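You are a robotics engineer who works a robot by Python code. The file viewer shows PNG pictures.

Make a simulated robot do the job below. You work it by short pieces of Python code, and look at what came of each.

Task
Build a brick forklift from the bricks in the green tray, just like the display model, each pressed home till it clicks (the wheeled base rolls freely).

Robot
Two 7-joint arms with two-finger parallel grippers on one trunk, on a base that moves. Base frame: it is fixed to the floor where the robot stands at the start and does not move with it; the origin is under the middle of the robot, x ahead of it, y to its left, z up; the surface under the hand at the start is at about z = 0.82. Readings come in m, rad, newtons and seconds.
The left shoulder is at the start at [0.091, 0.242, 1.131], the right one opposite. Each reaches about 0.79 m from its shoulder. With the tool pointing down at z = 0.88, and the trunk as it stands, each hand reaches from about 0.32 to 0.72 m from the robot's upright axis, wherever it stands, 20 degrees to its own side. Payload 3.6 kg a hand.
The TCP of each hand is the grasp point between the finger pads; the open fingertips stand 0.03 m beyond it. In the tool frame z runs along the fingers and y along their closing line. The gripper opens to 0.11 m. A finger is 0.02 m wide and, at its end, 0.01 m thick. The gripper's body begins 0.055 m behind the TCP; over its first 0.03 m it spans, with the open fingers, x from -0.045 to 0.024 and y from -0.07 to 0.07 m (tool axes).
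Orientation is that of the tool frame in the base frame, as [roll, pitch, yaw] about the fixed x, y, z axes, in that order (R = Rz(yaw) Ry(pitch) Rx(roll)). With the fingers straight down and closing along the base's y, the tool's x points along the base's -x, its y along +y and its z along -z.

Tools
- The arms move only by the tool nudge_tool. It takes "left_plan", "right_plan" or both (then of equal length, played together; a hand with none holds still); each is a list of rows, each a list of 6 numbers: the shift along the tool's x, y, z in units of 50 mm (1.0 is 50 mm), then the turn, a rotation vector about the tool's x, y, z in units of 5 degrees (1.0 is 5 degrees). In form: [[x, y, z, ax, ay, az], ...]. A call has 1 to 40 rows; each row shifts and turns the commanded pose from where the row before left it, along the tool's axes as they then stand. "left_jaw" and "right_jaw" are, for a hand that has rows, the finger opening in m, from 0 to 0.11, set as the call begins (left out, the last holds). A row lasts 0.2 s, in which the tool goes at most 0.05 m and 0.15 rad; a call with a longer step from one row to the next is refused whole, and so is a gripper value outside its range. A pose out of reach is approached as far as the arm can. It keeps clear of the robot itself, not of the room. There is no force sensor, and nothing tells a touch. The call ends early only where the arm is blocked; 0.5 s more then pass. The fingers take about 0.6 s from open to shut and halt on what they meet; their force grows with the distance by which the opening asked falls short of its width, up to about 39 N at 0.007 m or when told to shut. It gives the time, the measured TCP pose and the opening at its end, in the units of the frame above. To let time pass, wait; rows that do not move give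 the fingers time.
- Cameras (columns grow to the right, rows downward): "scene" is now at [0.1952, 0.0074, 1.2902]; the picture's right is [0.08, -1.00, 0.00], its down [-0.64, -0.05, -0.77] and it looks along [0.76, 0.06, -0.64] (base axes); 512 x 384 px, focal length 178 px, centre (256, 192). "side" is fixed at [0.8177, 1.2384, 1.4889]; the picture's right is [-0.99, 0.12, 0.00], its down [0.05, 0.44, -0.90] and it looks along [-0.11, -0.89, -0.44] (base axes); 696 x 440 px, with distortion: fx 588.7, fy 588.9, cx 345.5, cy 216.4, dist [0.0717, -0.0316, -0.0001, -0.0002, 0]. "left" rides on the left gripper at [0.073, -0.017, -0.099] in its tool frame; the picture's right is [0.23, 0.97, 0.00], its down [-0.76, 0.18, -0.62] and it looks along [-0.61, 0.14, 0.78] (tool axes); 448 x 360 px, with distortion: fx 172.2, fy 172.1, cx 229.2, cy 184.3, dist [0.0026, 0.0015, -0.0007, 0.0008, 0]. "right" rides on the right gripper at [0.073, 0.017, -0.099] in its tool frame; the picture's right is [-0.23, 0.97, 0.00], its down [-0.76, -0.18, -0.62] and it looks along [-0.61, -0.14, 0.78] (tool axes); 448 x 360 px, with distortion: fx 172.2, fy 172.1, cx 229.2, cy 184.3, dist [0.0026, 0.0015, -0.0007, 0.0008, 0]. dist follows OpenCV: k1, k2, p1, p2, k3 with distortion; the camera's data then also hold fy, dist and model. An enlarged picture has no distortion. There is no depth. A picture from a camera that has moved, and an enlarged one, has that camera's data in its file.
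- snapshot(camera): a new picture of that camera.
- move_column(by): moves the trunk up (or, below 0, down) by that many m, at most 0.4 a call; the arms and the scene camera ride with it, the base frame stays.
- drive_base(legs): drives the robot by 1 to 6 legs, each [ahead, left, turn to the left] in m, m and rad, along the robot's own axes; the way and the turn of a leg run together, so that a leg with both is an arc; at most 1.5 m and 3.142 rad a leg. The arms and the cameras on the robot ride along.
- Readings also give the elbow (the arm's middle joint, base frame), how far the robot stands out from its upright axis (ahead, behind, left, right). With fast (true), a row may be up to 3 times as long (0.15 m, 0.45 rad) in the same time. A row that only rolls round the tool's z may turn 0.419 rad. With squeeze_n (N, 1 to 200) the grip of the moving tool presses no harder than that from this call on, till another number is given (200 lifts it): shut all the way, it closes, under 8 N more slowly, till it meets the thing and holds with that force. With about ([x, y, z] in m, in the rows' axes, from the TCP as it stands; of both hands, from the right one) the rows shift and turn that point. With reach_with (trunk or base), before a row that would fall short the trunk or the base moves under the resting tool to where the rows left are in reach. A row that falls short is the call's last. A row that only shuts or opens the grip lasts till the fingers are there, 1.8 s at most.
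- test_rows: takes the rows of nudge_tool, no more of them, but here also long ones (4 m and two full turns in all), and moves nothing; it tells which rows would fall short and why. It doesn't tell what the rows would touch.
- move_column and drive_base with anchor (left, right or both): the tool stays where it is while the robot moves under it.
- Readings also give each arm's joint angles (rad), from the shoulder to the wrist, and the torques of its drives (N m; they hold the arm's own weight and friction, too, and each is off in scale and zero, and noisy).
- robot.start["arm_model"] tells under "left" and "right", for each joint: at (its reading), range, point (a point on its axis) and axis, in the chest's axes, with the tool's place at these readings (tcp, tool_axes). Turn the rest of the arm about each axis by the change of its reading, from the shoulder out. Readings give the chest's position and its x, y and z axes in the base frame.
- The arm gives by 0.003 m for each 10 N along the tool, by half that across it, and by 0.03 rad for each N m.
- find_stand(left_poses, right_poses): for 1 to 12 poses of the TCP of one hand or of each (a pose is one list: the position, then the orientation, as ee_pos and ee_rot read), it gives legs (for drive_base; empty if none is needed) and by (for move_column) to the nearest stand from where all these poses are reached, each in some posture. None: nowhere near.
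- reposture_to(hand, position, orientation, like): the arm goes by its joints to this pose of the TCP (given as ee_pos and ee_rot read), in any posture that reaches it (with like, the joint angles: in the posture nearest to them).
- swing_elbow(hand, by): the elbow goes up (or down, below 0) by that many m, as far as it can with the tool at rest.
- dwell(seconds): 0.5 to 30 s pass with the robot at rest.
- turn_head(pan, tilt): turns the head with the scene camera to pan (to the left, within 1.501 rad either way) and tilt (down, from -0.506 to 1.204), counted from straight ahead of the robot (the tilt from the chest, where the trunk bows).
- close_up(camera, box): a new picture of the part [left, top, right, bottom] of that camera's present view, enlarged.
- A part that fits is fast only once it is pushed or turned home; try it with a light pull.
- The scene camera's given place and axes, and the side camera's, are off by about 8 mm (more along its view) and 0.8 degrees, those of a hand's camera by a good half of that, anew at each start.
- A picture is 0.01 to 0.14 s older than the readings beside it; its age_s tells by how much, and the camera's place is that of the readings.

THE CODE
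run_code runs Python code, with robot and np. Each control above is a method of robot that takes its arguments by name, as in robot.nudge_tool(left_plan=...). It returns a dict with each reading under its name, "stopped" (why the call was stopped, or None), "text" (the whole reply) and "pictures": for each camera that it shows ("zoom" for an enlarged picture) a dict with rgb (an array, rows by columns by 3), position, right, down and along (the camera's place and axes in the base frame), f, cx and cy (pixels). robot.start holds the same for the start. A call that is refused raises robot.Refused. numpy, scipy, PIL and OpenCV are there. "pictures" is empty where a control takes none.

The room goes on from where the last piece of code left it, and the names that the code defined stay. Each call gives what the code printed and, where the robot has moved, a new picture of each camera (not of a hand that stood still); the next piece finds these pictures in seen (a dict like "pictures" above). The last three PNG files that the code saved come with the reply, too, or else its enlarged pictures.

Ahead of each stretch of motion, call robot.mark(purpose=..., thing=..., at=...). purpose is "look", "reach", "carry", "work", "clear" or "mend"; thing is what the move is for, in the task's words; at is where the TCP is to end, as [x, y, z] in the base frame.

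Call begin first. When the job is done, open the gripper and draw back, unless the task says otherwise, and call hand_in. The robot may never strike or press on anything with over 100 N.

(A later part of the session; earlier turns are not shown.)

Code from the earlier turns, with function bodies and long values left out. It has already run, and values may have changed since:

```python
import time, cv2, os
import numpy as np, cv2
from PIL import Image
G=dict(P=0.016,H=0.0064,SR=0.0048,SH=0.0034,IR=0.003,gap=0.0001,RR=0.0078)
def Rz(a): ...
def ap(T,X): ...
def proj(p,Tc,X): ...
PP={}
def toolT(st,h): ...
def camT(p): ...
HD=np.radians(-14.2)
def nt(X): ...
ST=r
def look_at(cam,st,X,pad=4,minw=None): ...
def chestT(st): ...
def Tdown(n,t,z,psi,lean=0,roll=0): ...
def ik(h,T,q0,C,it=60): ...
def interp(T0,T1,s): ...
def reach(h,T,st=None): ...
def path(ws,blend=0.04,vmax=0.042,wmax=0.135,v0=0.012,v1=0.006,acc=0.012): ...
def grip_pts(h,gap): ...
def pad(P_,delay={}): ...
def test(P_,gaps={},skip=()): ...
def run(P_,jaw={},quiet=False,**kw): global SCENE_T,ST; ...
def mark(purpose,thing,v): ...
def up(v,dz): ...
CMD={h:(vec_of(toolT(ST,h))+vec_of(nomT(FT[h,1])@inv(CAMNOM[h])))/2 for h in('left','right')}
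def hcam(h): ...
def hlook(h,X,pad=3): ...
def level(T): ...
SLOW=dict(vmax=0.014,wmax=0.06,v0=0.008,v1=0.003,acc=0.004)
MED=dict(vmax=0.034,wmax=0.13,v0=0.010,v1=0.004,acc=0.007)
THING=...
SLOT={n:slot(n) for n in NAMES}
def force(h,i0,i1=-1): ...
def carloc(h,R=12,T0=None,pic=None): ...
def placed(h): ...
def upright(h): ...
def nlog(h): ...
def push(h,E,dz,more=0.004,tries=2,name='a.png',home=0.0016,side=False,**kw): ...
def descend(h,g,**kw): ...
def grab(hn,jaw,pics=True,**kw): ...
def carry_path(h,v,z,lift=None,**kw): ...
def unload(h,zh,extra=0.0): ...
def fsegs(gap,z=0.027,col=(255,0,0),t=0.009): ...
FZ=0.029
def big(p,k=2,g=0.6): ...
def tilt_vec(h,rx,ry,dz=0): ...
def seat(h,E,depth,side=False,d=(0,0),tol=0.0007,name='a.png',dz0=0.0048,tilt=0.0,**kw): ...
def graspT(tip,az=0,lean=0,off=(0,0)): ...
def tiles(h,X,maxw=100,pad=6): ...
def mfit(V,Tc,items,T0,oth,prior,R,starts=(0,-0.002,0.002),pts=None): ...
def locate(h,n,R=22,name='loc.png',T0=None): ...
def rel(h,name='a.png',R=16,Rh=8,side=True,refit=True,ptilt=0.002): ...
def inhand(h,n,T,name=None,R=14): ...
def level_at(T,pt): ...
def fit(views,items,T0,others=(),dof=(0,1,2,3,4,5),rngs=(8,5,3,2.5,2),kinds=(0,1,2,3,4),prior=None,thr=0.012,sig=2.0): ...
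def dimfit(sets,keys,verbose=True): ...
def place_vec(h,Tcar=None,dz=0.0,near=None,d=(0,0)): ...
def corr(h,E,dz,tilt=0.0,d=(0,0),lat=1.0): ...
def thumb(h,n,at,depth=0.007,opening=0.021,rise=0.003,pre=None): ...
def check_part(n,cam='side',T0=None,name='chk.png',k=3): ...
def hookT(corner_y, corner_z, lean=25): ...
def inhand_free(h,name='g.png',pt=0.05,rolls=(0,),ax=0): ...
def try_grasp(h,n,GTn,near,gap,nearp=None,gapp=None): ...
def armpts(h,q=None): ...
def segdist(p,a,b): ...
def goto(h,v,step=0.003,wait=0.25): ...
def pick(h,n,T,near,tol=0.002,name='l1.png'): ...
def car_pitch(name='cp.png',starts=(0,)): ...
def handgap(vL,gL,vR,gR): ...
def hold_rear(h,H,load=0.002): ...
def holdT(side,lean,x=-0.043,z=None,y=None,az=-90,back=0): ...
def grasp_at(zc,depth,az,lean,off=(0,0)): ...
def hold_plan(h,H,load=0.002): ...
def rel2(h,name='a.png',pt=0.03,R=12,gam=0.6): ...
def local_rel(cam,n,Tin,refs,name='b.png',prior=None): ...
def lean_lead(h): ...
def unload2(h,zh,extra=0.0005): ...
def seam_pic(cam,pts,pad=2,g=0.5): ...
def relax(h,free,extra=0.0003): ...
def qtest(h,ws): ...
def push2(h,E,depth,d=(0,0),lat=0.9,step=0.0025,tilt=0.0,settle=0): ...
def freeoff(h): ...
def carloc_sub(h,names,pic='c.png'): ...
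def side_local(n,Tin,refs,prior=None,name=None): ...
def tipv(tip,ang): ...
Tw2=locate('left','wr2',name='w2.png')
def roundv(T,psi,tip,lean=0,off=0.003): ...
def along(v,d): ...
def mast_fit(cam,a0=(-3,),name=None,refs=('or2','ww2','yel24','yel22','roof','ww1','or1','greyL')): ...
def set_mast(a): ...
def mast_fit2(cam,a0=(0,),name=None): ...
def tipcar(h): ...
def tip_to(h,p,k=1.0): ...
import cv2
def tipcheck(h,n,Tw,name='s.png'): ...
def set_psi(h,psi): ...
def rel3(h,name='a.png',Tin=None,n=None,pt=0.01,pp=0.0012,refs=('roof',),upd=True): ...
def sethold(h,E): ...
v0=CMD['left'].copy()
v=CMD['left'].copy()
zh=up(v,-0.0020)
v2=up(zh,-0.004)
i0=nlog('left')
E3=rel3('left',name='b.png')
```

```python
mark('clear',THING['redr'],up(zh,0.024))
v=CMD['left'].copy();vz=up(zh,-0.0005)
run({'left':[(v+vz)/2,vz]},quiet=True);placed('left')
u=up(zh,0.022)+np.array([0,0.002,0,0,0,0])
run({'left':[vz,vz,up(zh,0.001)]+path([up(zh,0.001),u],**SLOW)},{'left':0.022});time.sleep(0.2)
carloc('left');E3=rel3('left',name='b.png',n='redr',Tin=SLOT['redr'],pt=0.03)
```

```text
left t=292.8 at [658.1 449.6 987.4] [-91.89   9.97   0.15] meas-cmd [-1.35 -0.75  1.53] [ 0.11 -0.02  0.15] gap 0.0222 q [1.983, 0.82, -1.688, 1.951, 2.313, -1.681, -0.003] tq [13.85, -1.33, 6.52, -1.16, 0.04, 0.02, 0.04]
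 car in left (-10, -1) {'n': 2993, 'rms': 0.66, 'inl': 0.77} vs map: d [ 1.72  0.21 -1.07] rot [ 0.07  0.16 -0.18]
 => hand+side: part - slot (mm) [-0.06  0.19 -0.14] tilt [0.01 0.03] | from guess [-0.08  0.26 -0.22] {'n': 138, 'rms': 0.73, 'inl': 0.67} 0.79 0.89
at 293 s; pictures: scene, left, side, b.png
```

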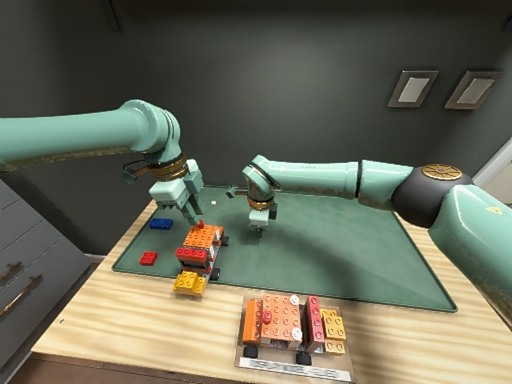

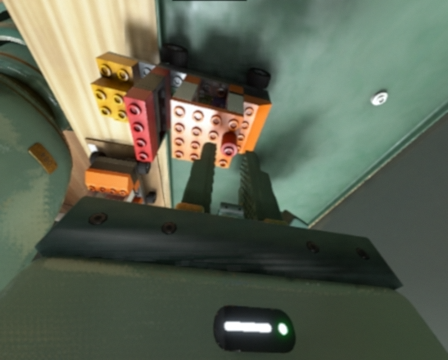

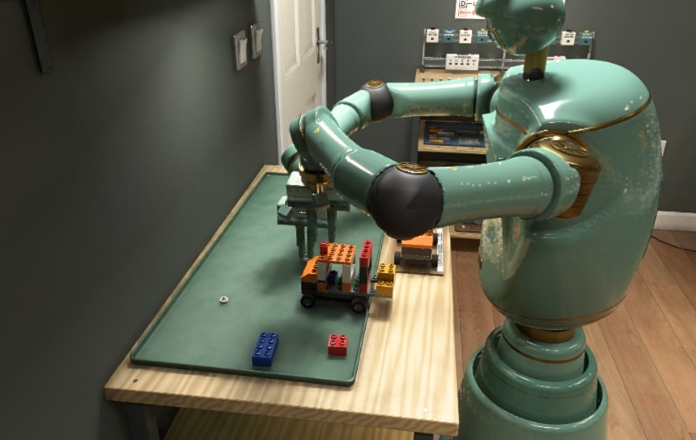

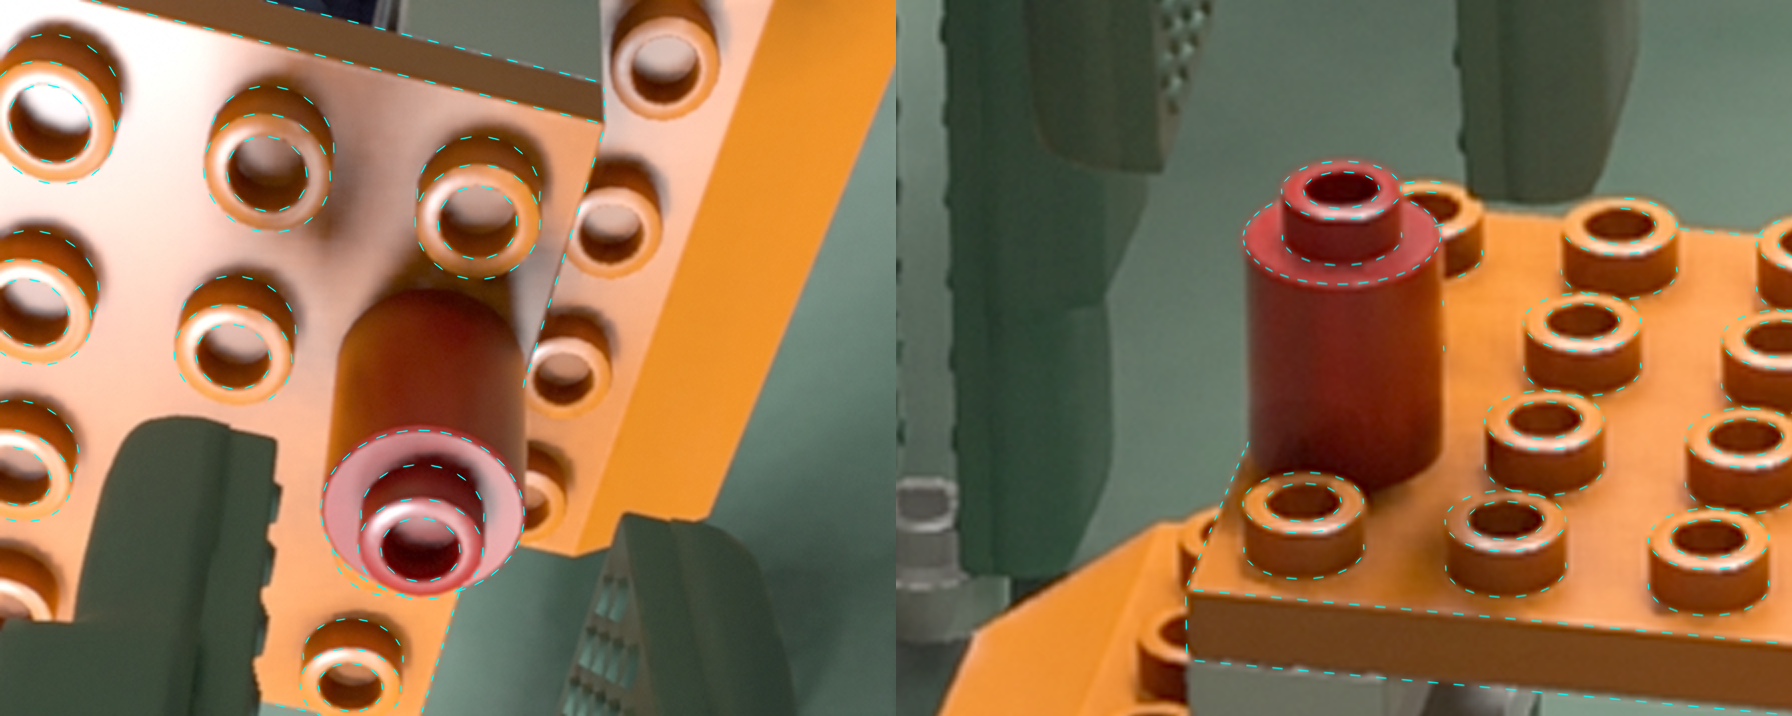

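```python
def qfor(h,v):
    C=chestT(ST);q=ST[h+'_joint angles'];T0=toolT(ST,h);T=Tdown(*v)
    for s in np.linspace(0.1,1,10): q,e,P_=ik(h,interp(T0,T,s),q,C,25)
    return q
camS=nt(np.array([0.8177,1.2384,1.4889]))
def los(q,pc):
    pl,_=armpts('left',q);p=nt(ap(PP['base'],np.array([pc]))[0]);L=p+(camS-p)*np.linspace(0,0.5,200)[:,None]
    return round(min(min(segdist(x,pl[3],pl[5]),segdist(x,pl[1],pl[3])) for x in L),4)
pc=[0.024,0.024,0.0745]
print('redr hover (half hidden)',los([1.696,0.503,-1.634,1.145,2.187,-1.627,-0.515],pc))
for psi in(-92,-60,-30):
    for dz in(0,0.016,0.04,0.07):
        g=up(roundv(Tw2,psi,0.0082),dz);print(psi,dz,los(qfor('left',g),[0.024,0.024,0.082]),end=' | ')
    print()
```

```text
redr hover (half hidden) 0.0424
-92 0 0.0577 | -92 0.016 0.0636 | -92 0.04 0.0734 | -92 0.07 0.0872 | 
-60 0 0.0651 | -60 0.016 0.0725 | -60 0.04 0.0832 | -60 0.07 0.097 | 
-30 0 0.0726 | -30 0.016 0.08 | -30 0.04 0.0907 | -30 0.07 0.1046 |
at 293 s; pictures: none, as the robot has not moved
```

```python
gL=roundv(Tw2,-92,0.0080,off=0.003);hL=up(gL,0.016)
v=CMD['left'].copy()
PL=path([v,up(v,0.012)+np.array([0.012,0.008,0,0,0,0]),np.array([0.76,0.49,0.975,-92,6,0]),up(hL,0.025)+np.array([-0.008,0,0,0,0,0]),hL],**MED,blend=0.015)
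pv=place_vec('right',dz=0.010,near=-30)+np.array([-0.003,0.0008,0.0012,0,0,0]);print(np.round(pv,4),reach('right',Tdown(*pv)))
r=CMD['right'].copy()
PR=path([r,up(r,0.035),np.array([0.685,0.31,0.965,-62,0,0]),up(pv,0.016)+np.array([0.012,-0.03,0,-4,0,0]),pv],**MED,blend=0.02)
print(len(PL),len(PR))
P=pad({'left':PL,'right':[r]*2+PR})
print([handgap(a,0.021,b,0.008)[0] for a,b in zip(P['left'],P['right'])])
print(test(P,{'left':0.021,'right':0.008}))
pl,_=armpts('left',qfor('left',gL));X=np.array([nt(x) for x in ap(Tdown(*pv),grip_pts('right',0.008)[0][::3])])
print('arm gap',min(min(segdist(x,pl[3],pl[5]),segdist(x,pl[1],pl[3])) for x in X))
```

```text
[ 6.124e-01  4.119e-01  9.750e-01 -3.000e+01 -1.140e-02  1.000e-03] err 0.000 q=[ 2.   -0.2  -1.71  1.37 -1.85  1.73 -1.59] elbow z 1.19
11 13
[60, 53, 56, 57, 48, 59, 73, 105, 107, 117, 119, 123, 128, 131, 132]
rows 15 every row is in reach
 clear left {}
 clear right {'tray': (8.5, 'finger', 0.0), 'base': (7.1, 'held', 14.0)}
True
arm gap 0.08072755685022441
at 293 s; pictures: scene, side
```

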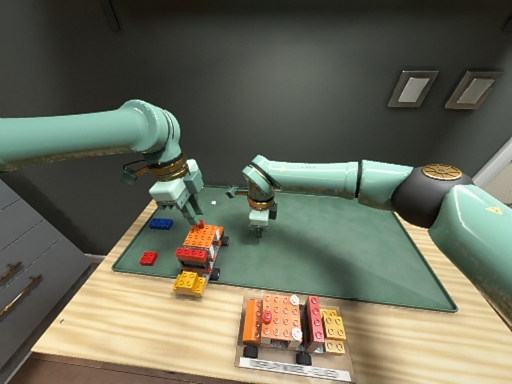

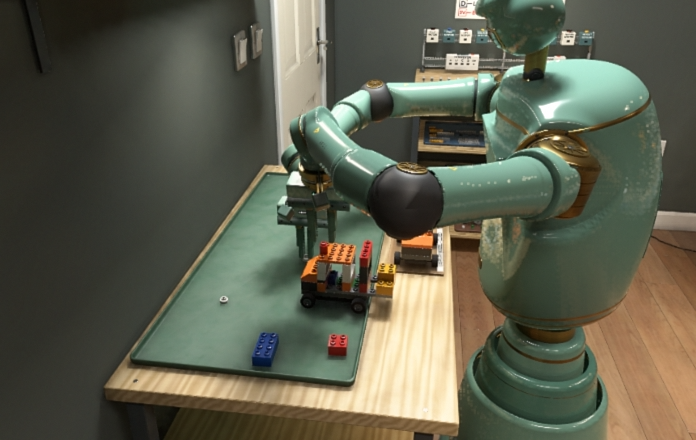

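```python
mark('carry',THING['wr1'],pv)
run(P);time.sleep(0.3)
Tw2=locate('left','wr2',name='w2.png',T0=Tw2)
carloc('right');E3=rel3('right',name='b.png',pt=0.02)
```

```text
left t=296.2 at [848.3 478.5 878. ] [-9.2e+01  6.0e-02 -2.1e-01] meas-cmd [-1.35  1.31  0.66] [-0.    0.06 -0.21] gap 0.0222 q [1.719, 0.314, -1.691, 0.831, 2.149, -1.717, -0.586] tq [18.97, -0.14, 4.91, -0.51, -0.1, -0.03, 0.08]
right t=296.2 at [614.5 410.8 973.3] [-30.41  -0.34   0.32] meas-cmd [ 2.14 -1.15 -1.71] [-0.41 -0.33  0.32] gap 0.008 q [2.018, -0.195, -1.716, 1.368, -1.822, 1.726, -1.593] tq [13.21, 3.26, 5.89, -1.7, -0.02, -0.07, -0.1]
left wr2 shift (1, 2) {'n': 67, 'rms': 0.74, 'inl': 0.64} d(n,t,z) [ 0.14 -0.18  0.12] rot [-0.  0. -0.] | finger tip in its frame [-0.94 -2.67 23.88]
 car in right (-7, -3) {'n': 1989, 'rms': 0.8, 'inl': 0.76} vs map: d [ 5.07 -1.61  1.79] rot [-0.13  0.26  0.35]
 => hand+side: part - slot (mm) [-1.84  0.32 10.62] tilt [-0.06 -0.17] | from guess [ 0.36 -0.26  0.88] {'n': 56, 'rms': 0.88, 'inl': 0.49} 0.82 0.88
at 296 s; pictures: scene, right, left, side, w2.png, b.png
```

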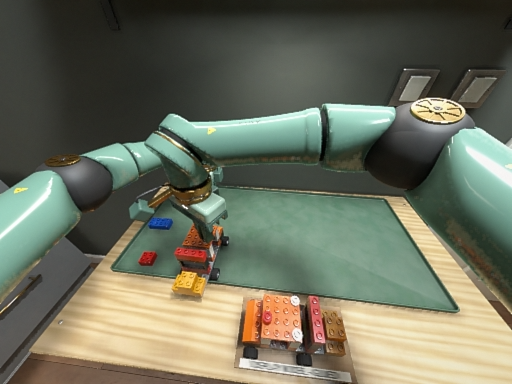

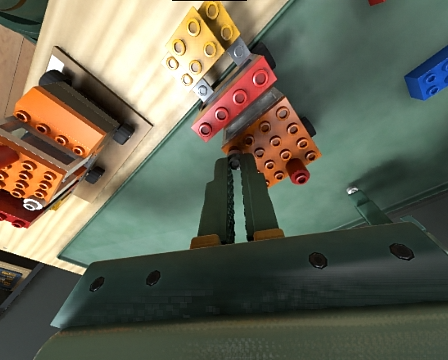

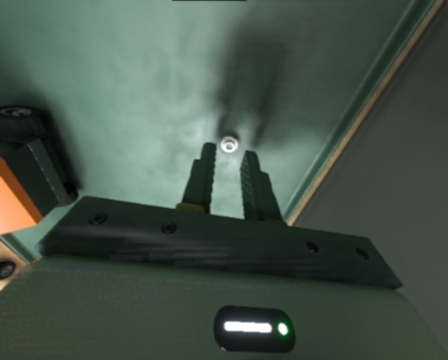

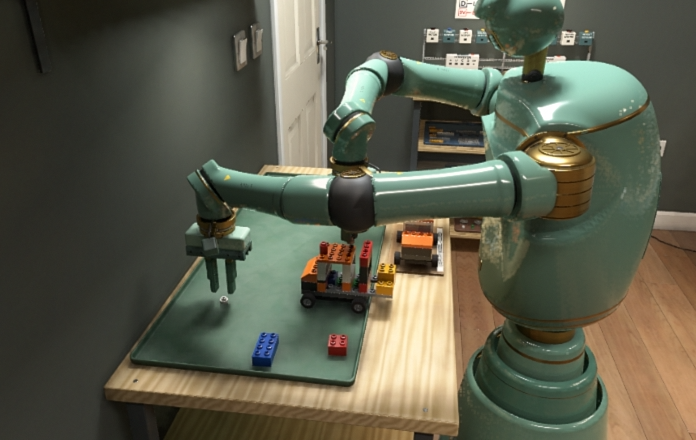

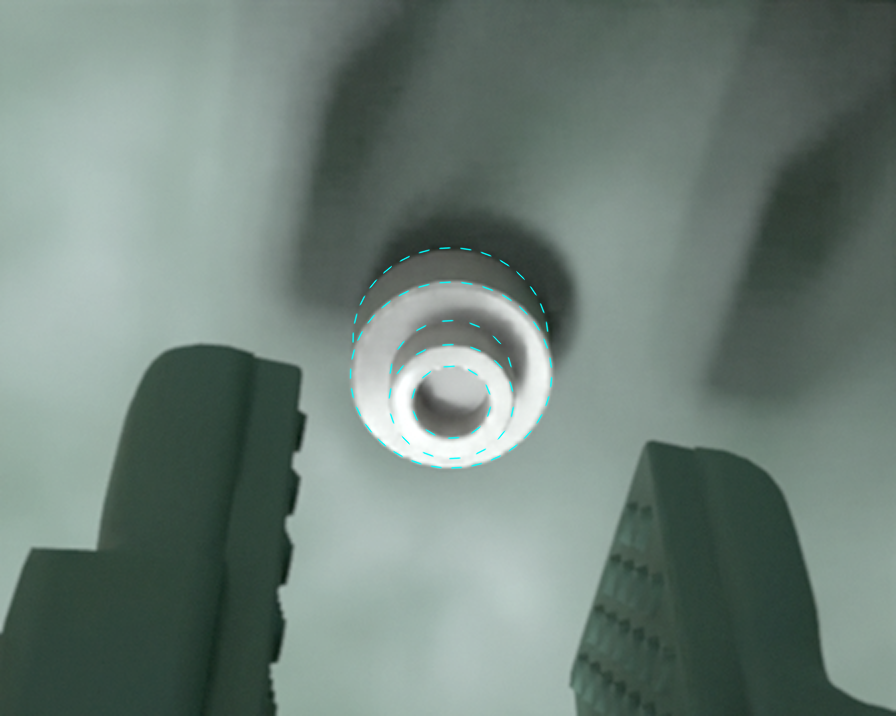

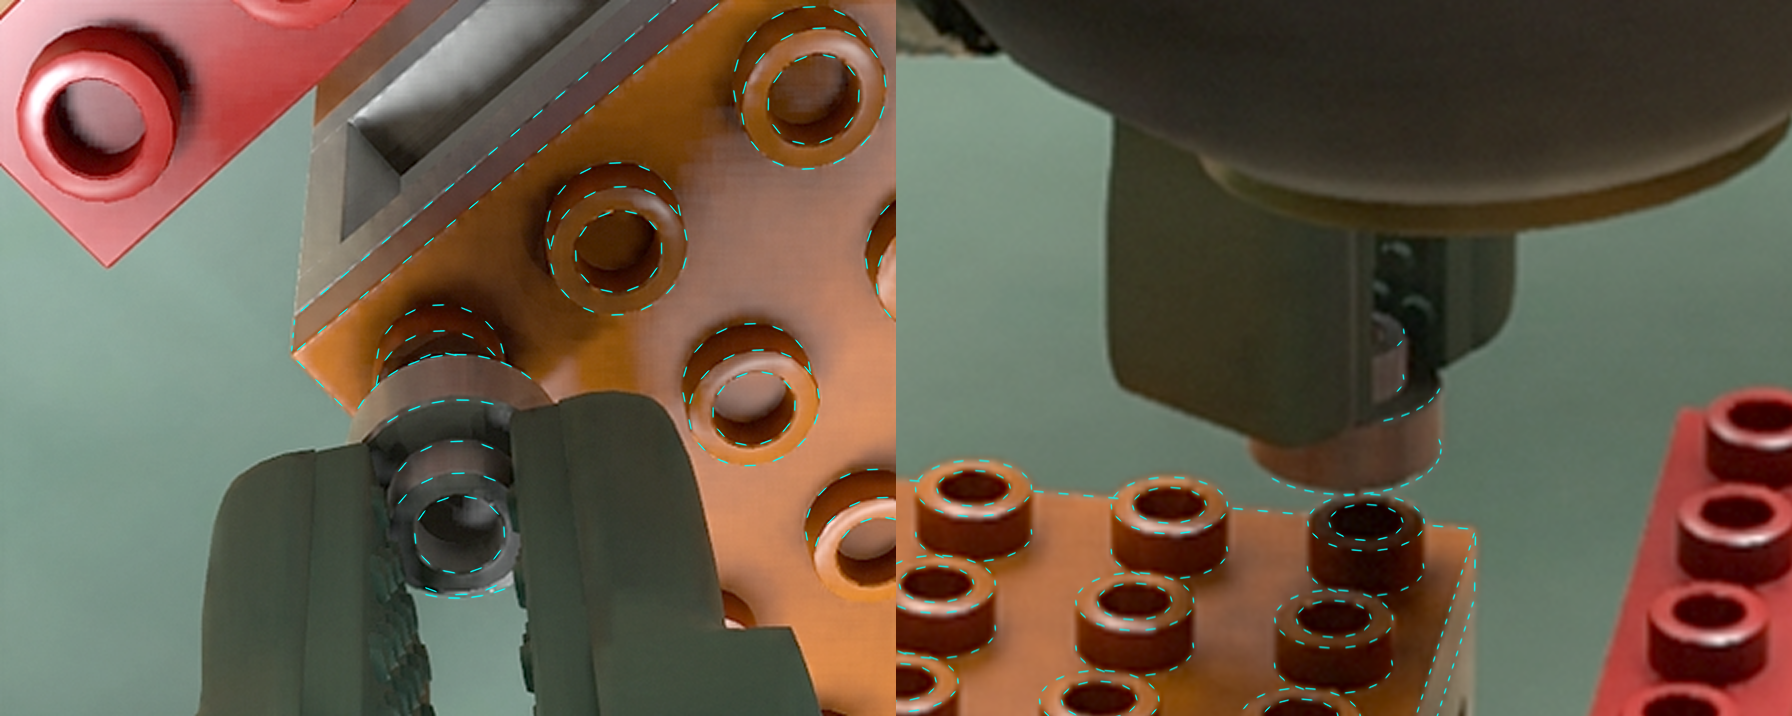

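```python
sethold('right',E3);E3[:3,:3]=np.eye(3)
v=corr('right',E3,0.0050,lat=0.9);r=CMD['right'].copy()
gL=roundv(Tw2,-92,0.0078,off=0.003)
PL=descend('left',gL);P=pad({'left':PL,'right':[r+(v-r)*s for s in(0.4,0.8,1,1)]})
mark('carry',THING['wr1'],v)
run(P);time.sleep(0.3)
Tw2=locate('left','wr2',name=None,T0=Tw2,R=12)
tipcheck('left','wr2',Tw2)
carloc('right');E3=rel3('right',name='b.png',pt=0.02)
```

```text
left t=297.5 at [848.7 478.2 862.1] [-92.29   0.11  -0.21] meas-cmd [-1.1   1.18  0.84] [-0.29  0.11 -0.21] gap 0.0222 q [1.67, 0.288, -1.686, 0.775, 2.115, -1.677, -0.632] tq [19.33, 0.01, 4.77, -0.24, -0.09, -0.03, 0.09]
right t=297.5 at [613.8 411.  967.9] [-29.89   0.17  -0.03] meas-cmd [ 3.1  -1.24 -1.49] [ 0.11  0.18 -0.03] gap 0.008 q [1.993, -0.197, -1.73, 1.375, -1.834, 1.703, -1.583] tq [14.19, 2.28, 5.64, -2.01, 0.13, 0.09, -0.15]
left wr2 shift (-3, 2) {'n': 70, 'rms': 0.85, 'inl': 0.59} d(n,t,z) [-0.3  -0.23  0.05] rot [ 0.  0. -0.] | finger tip in its frame [-0.5  -2.73  7.75]
{'n': 71, 'rms': 0.63, 'inl': 0.74} [-0.12  0.02 -0.  ]
 car in right (-6, -2) {'n': 1883, 'rms': 0.78, 'inl': 0.74} vs map: d [ 5.53 -1.2   1.58] rot [-0.02 -0.12 -0.13]
 => hand+side: part - slot (mm) [-0.25 -0.06  5.16] tilt [-0.13  0.34] | from guess [ 0.08 -0.04  0.11] {'n': 56, 'rms': 0.92, 'inl': 0.56} 0.78 0.88
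at 297 s; pictures: scene, right, left, side, s.png, b.png
```

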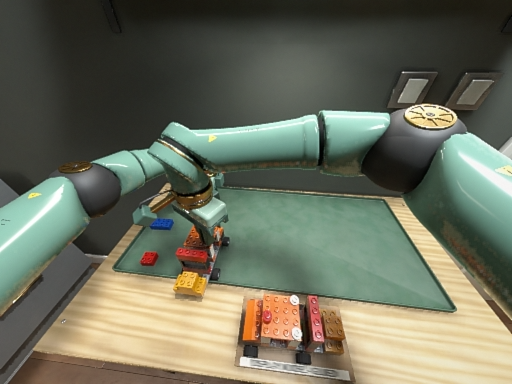

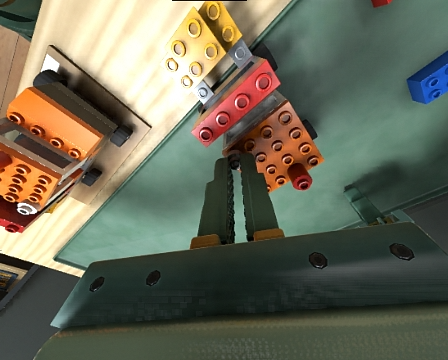

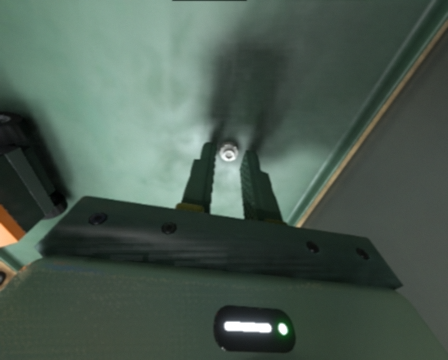

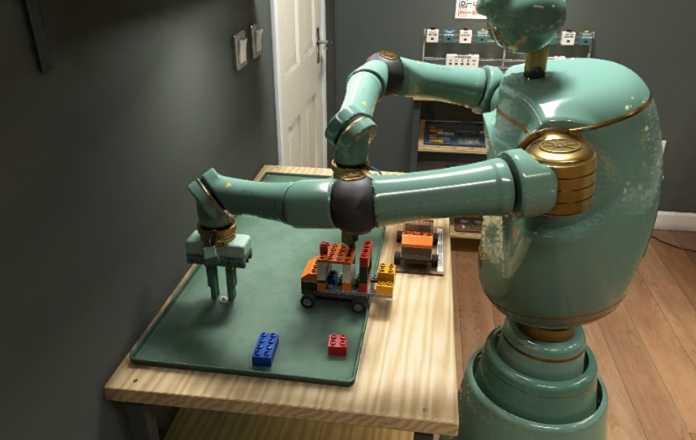

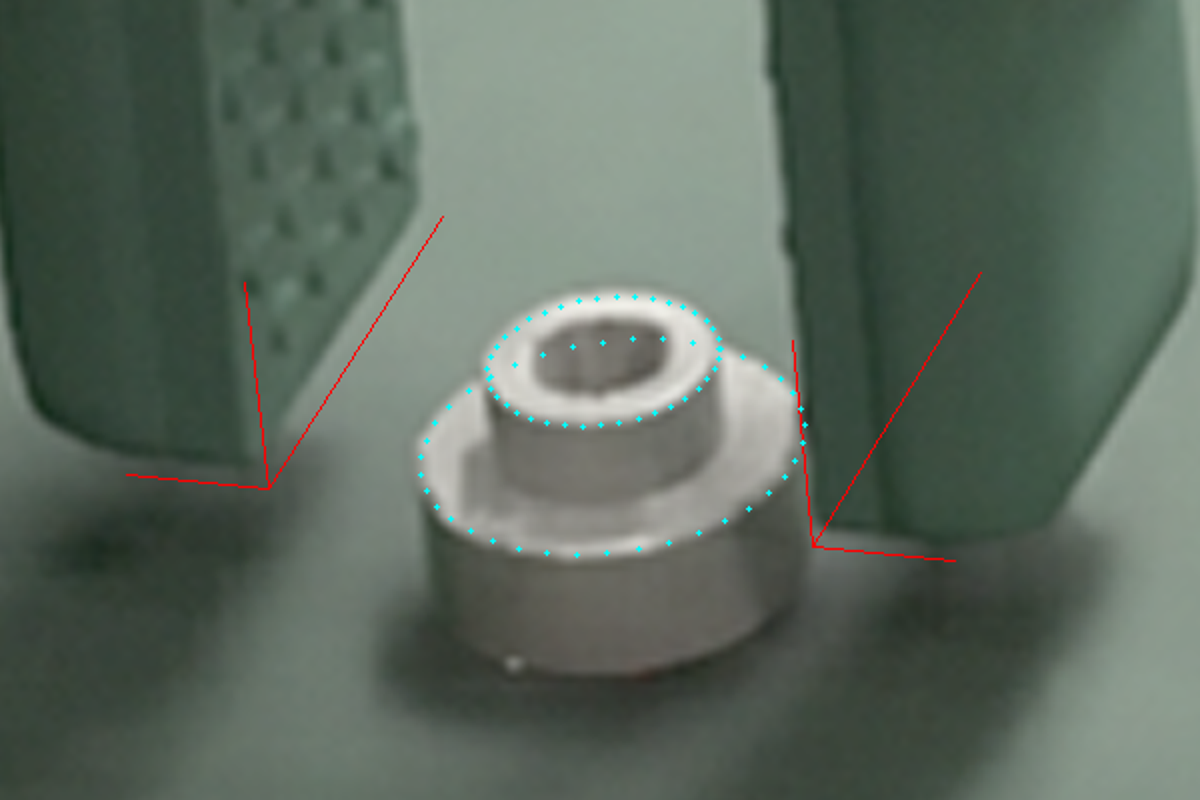

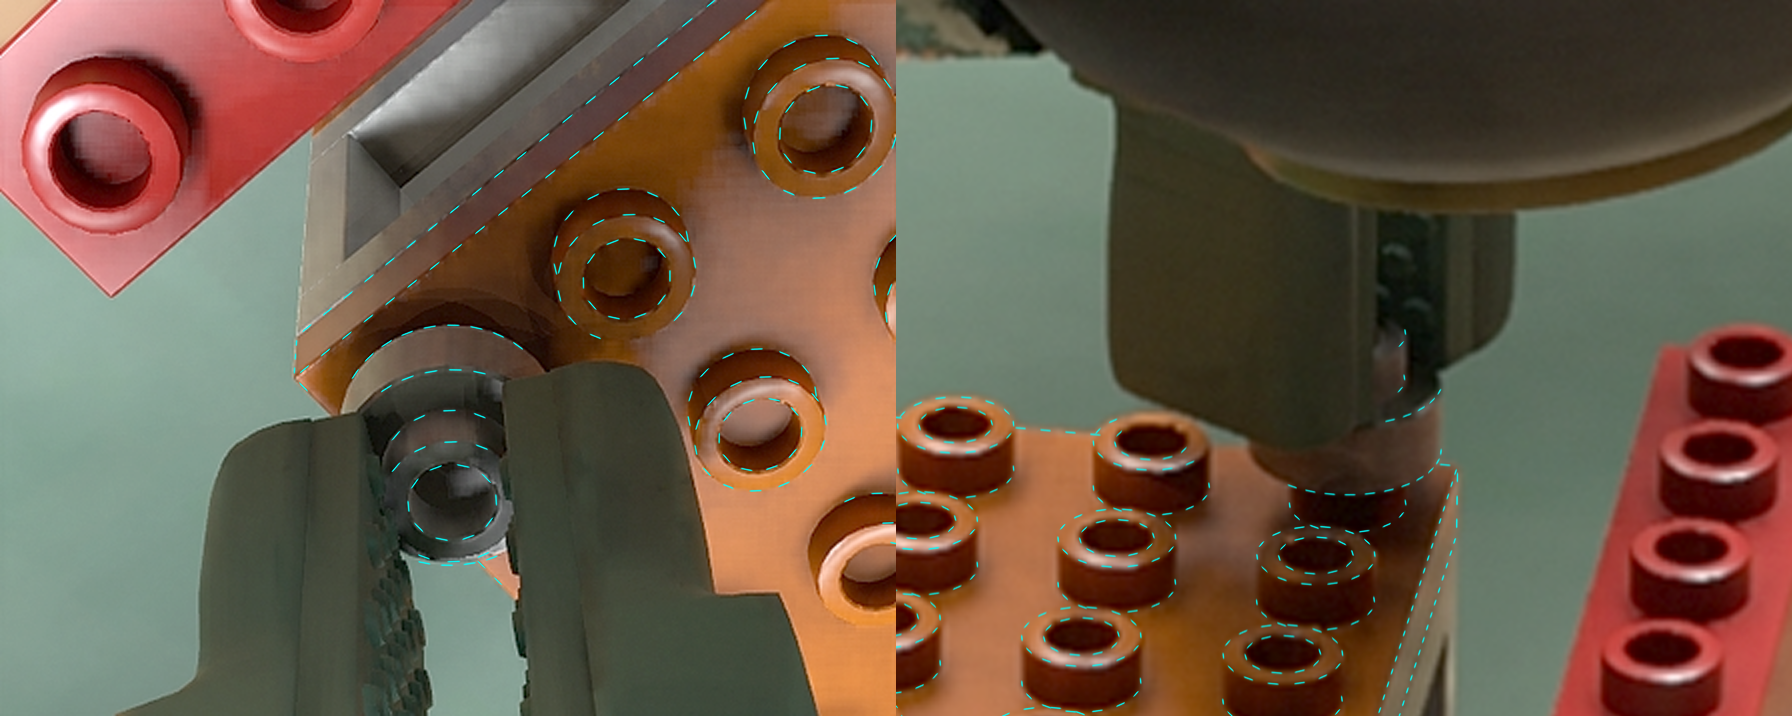

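```python
def handtip(h,Tw,name='h.png'):
    Tt=Tdown(*CMD[h]);gp=ST[h+'_finger_gap']+0.001
    ph=hlook(h,ap(Tw,np.array([[x,y,0.005] for x in(-0.02,0.02) for y in(-0.012,0.012)])),2);Th=hcam(h);im=big(ph,2).copy();out=[]
    for sy in(1,-1):
        X=ap(Tt,np.array([[0.01,sy*gp/2,FZ],[0.01,sy*(gp/2+0.006),FZ],[-0.01,sy*gp/2,FZ],[0.01,sy*gp/2,FZ-0.01]]))
        uv=(proj(ph,Th,X)+0.5)*2-0.5;out.append(np.round(uv[0],1))
        for j in(1,2,3): cv2.line(im,tuple(np.round(uv[0]).astype(int)),tuple(np.round(uv[j]).astype(int)),(255,0,0),1)
    a=np.linspace(0,2*np.pi,40)
    for r,z in((G['RR'],0.0064),(G['SR'],0.0064+G['SH'])):
        uv=(proj(ph,Th,ap(Tw,np.c_[r*np.cos(a),r*np.sin(a),z+0*a]))+0.5)*2-0.5
        for u in uv: cv2.circle(im,tuple(np.round(u).astype(int)),1,(0,255,255),-1)
    Image.fromarray(im).save(name);print(out,'px/mm',np.linalg.norm(out[0]-out[1])/gp/1000)
handtip('left',Tw2)
```

```text
[array([651.6, 325.6]), array([319.6, 255.1])] px/mm 14.629430358355998
at 297 s; pictures: h.png
```

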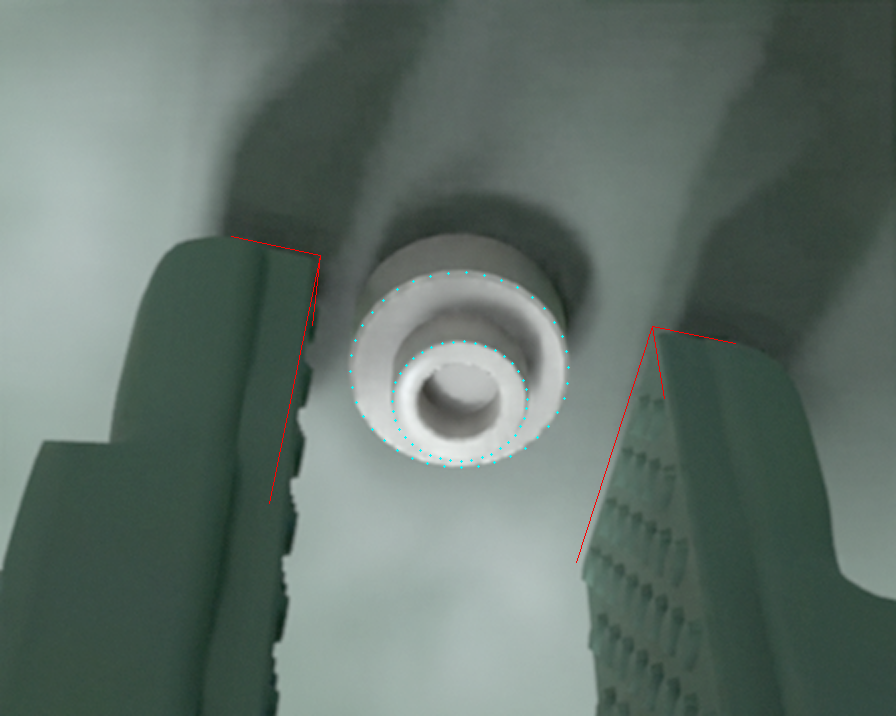

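```python
def tri(h,n,Tw,dside,dhand):
    ps=look_at('side',ST,ap(PP[n],np.array([[x,y,z] for x in(-0.03,0.03) for y in(-0.02,0.02) for z in(0,0.04)])));Ts=camT(ps)
    ph=hlook(h,ap(Tw,np.array([[x,y,0.005] for x in(-0.02,0.02) for y in(-0.012,0.012)])),2);Th=hcam(h)
    c=ap(Tdown(*CMD[h]),np.array([[0.01,0,FZ]]))[0];X=c+np.vstack([np.zeros(3),np.eye(3)*0.001])
    a=proj(ps,Ts,X)*8;b=proj(ph,Th,X)*2;J=np.vstack([(a[1:]-a[0]).T,(b[1:]-b[0]).T])
    d,res,_,_=np.linalg.lstsq(J,np.r_[dside,dhand],rcond=None);print('fingers vs model (n,t,z) mm',np.round(Rz(-HD)@d,2),'res px',np.round(J@d-np.r_[dside,dhand],1));return d
d=tri('left','wr2',Tw2,[-6.5,-24],[-0.6,3.7])
```

```text
fingers vs model (n,t,z) mm [-0.07  0.51  1.53] res px [ 0.8 -0.2  1.4 -0.4]
at 297 s; pictures: 1193_zoom.png, 1194_zoom.png
```

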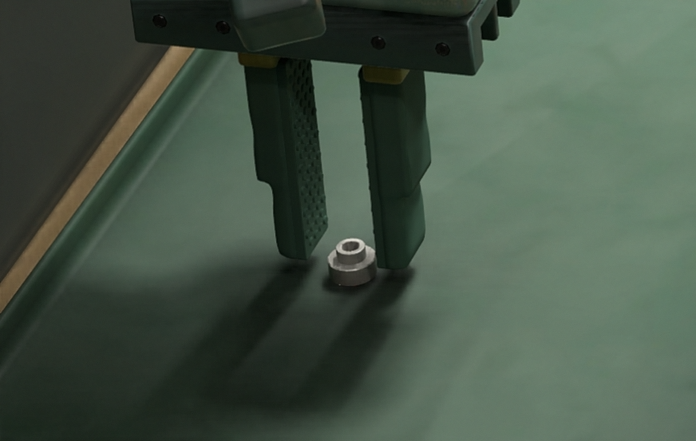

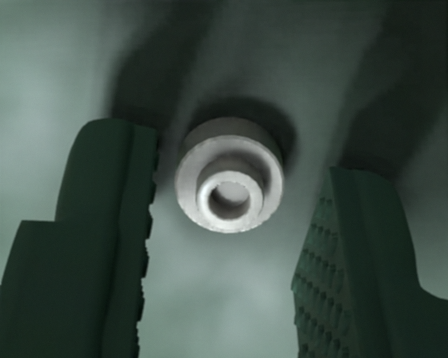

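```python
Tw2[:3,3]-=d
E3[:3,:3]=np.eye(3);r=CMD['right'].copy();v=corr('right',E3,0.0018,lat=0.7);l=CMD['left'].copy();l2=up(l,-0.0015)
mark('work',THING['wr1'],up(v,-0.0018));freeR=freeoff('right');i0=nlog('right')
run({'right':[r+(v-r)*s for s in(0.35,0.7,1,1)],'left':[(l+l2)/2,l2,l2,l2]},quiet=True);time.sleep(0.3)
print(force('right',i0),freeR,freeoff('right'))
carloc('right');E3=rel3('right',name='b.png',pt=0.03)
tipcheck('left','wr2',Tw2);handtip('left',Tw2)
```

```text
[ 0.3 -1.5  2.4] [ 3.10327921 -1.23742724 -1.49429796] [ 1.38903925 -1.47054402  1.86152801]
 car in right (-8, -12) {'n': 1774, 'rms': 0.75, 'inl': 0.75} vs map: d [ 5.37 -1.41  0.25] rot [-0.15 -0.14 -0.12]
 => hand+side: part - slot (mm) [ 0.04 -0.02  3.2 ] tilt [0.38 0.8 ] | from guess [ 0.11 -0.1   0.23] {'n': 49, 'rms': 0.88, 'inl': 0.53} 0.75 0.88
{'n': 67, 'rms': 0.61, 'inl': 0.7} [-0.15  0.03 -0.  ]
[array([681.3, 660.1]), array([349.1, 589.6])] px/mm 14.637863129894077
at 298 s; pictures: scene, side, b.png, s.png, h.png
```

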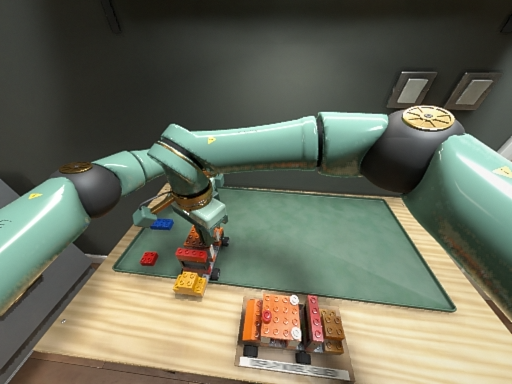

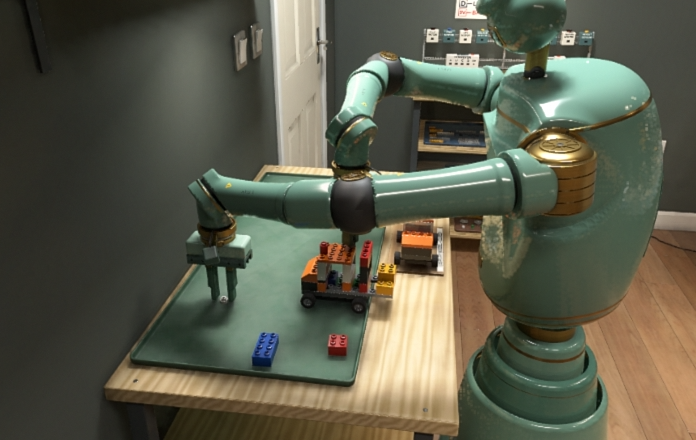

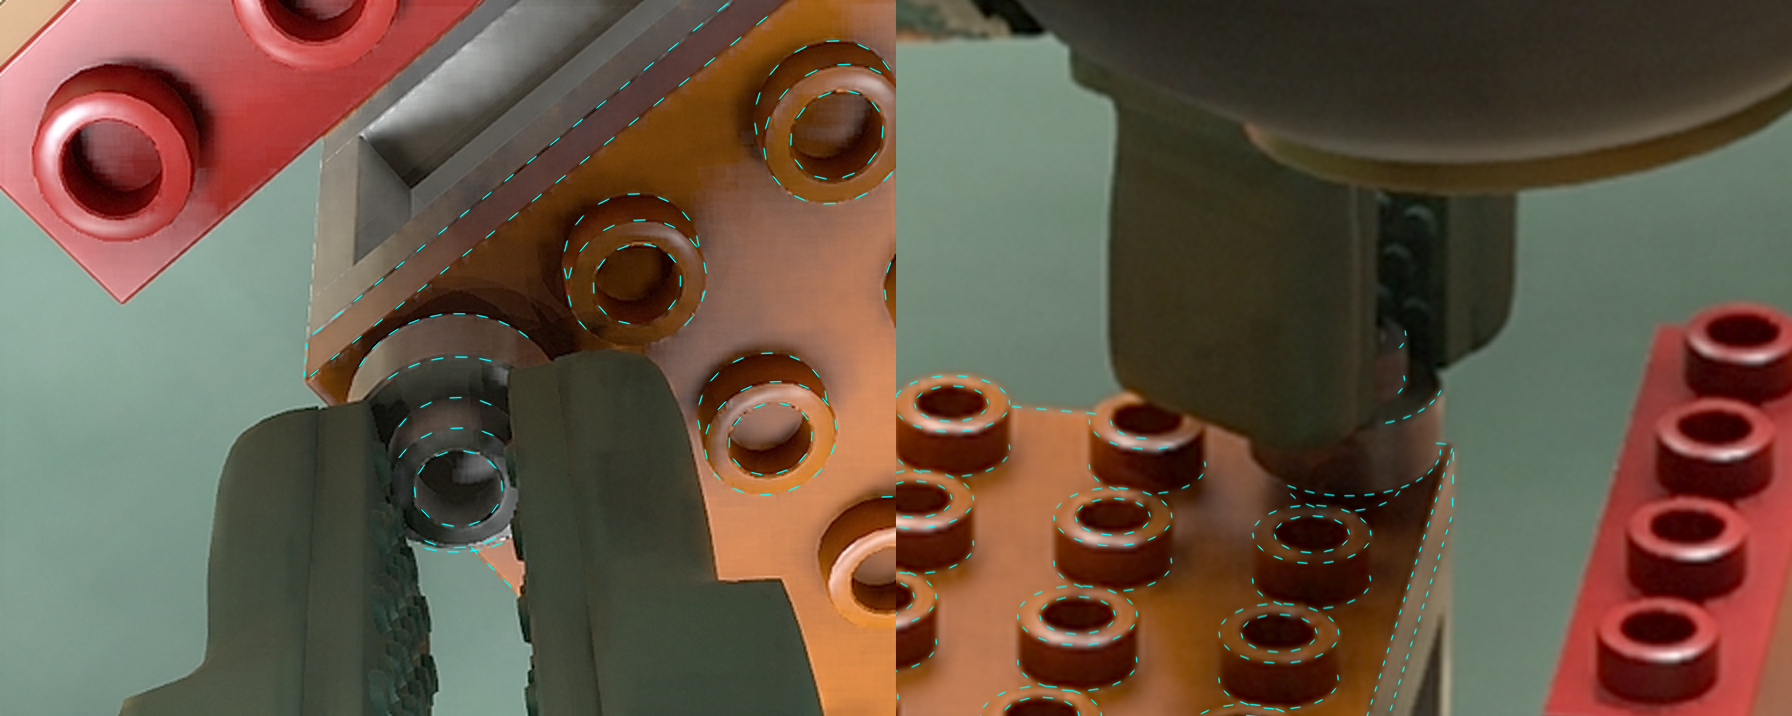

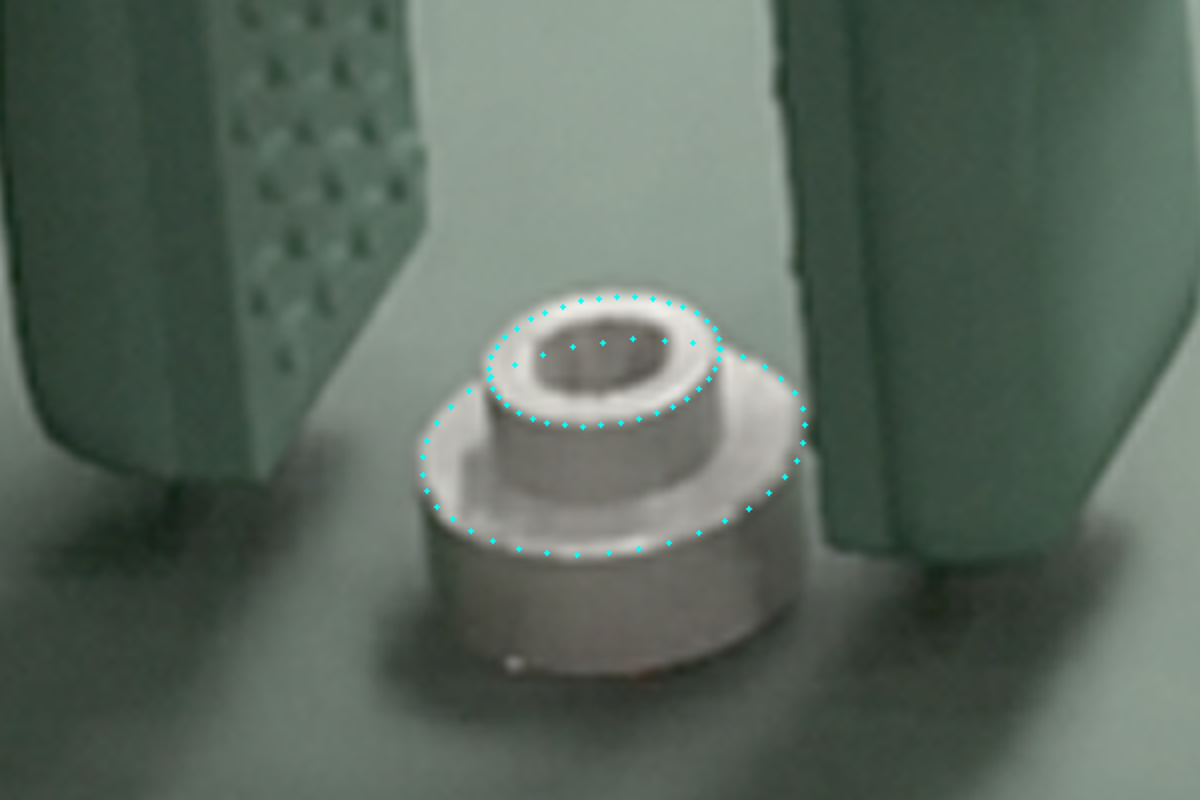

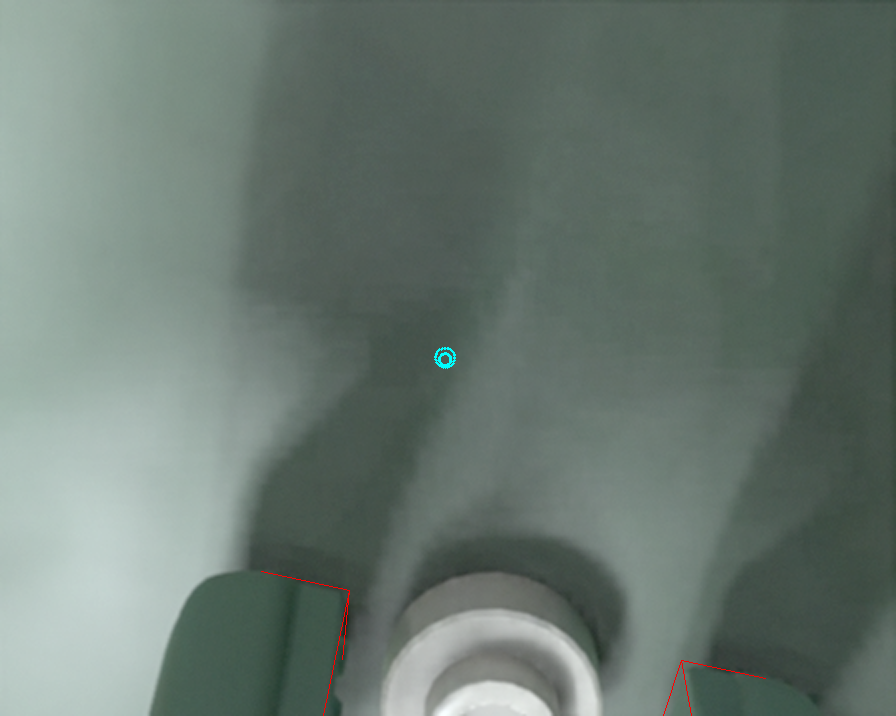

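```python
Tw2[:3,3]+=d-d/1000
freeR=freeoff('right');v=CMD['right'].copy();zh=up(v,-0.0019);v2=up(zh,-0.0042)
mark('work',THING['wr1'],zh);i0=nlog('right');l=CMD['left'].copy();l2=up(l,-0.0003)
run({'right':[v+(v2-v)*s for s in(1/3,2/3,1,1)],'left':[l2]*4},{'left':0.004});print('force',force('right',i0));time.sleep(0.3)
carloc('right');E3=rel3('right',name='b.png',pt=0.03)
inhand('left','wr2',level(Tw2),'g_left.png')
```

```text
right t=299.4 at [612.5 410.4 963.1] [-29.89   0.29  -0.15] meas-cmd [ 2.   -1.83  3.16] [ 0.11  0.3  -0.15] gap 0.008 q [1.976, -0.195, -1.719, 1.379, -1.862, 1.714, -1.58] tq [9.81, 1.55, 2.27, -1.17, 0.0, -0.23, -0.12]
left t=299.4 at [848.8 477.1 860.6] [-92.06   0.17  -0.26] meas-cmd [-1.02  0.06  1.14] [-0.06  0.17 -0.26] gap 0.008 q [1.674, 0.291, -1.686, 0.784, 2.115, -1.679, -0.625] tq [18.78, -0.71, 4.77, -0.68, -0.15, 0.04, 0.04]
force [-0.4  1.4 10. ]
 car in right (-6, -4) {'n': 1762, 'rms': 0.78, 'inl': 0.73} vs map: d [ 5.63 -1.05 -2.81] rot [ 0.03 -0.2  -0.17]
 => hand+side: part - slot (mm) [-0.02  0.12  0.14] tilt [-0.16  0.11] | from guess [0.25 0.16 0.3 ] {'n': 46, 'rms': 1.0, 'inl': 0.45} 0.76 0.88
in hand left wr2 (2, -4) {'n': 28, 'rms': 0.82, 'inl': 0.63} p(mm)=[ 2.67  0.08 36.84] rpy=[180.    -0.    73.57] tip above its foot 7.8
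at 300 s; pictures: scene, right, left, side, b.png, g_left.png
```

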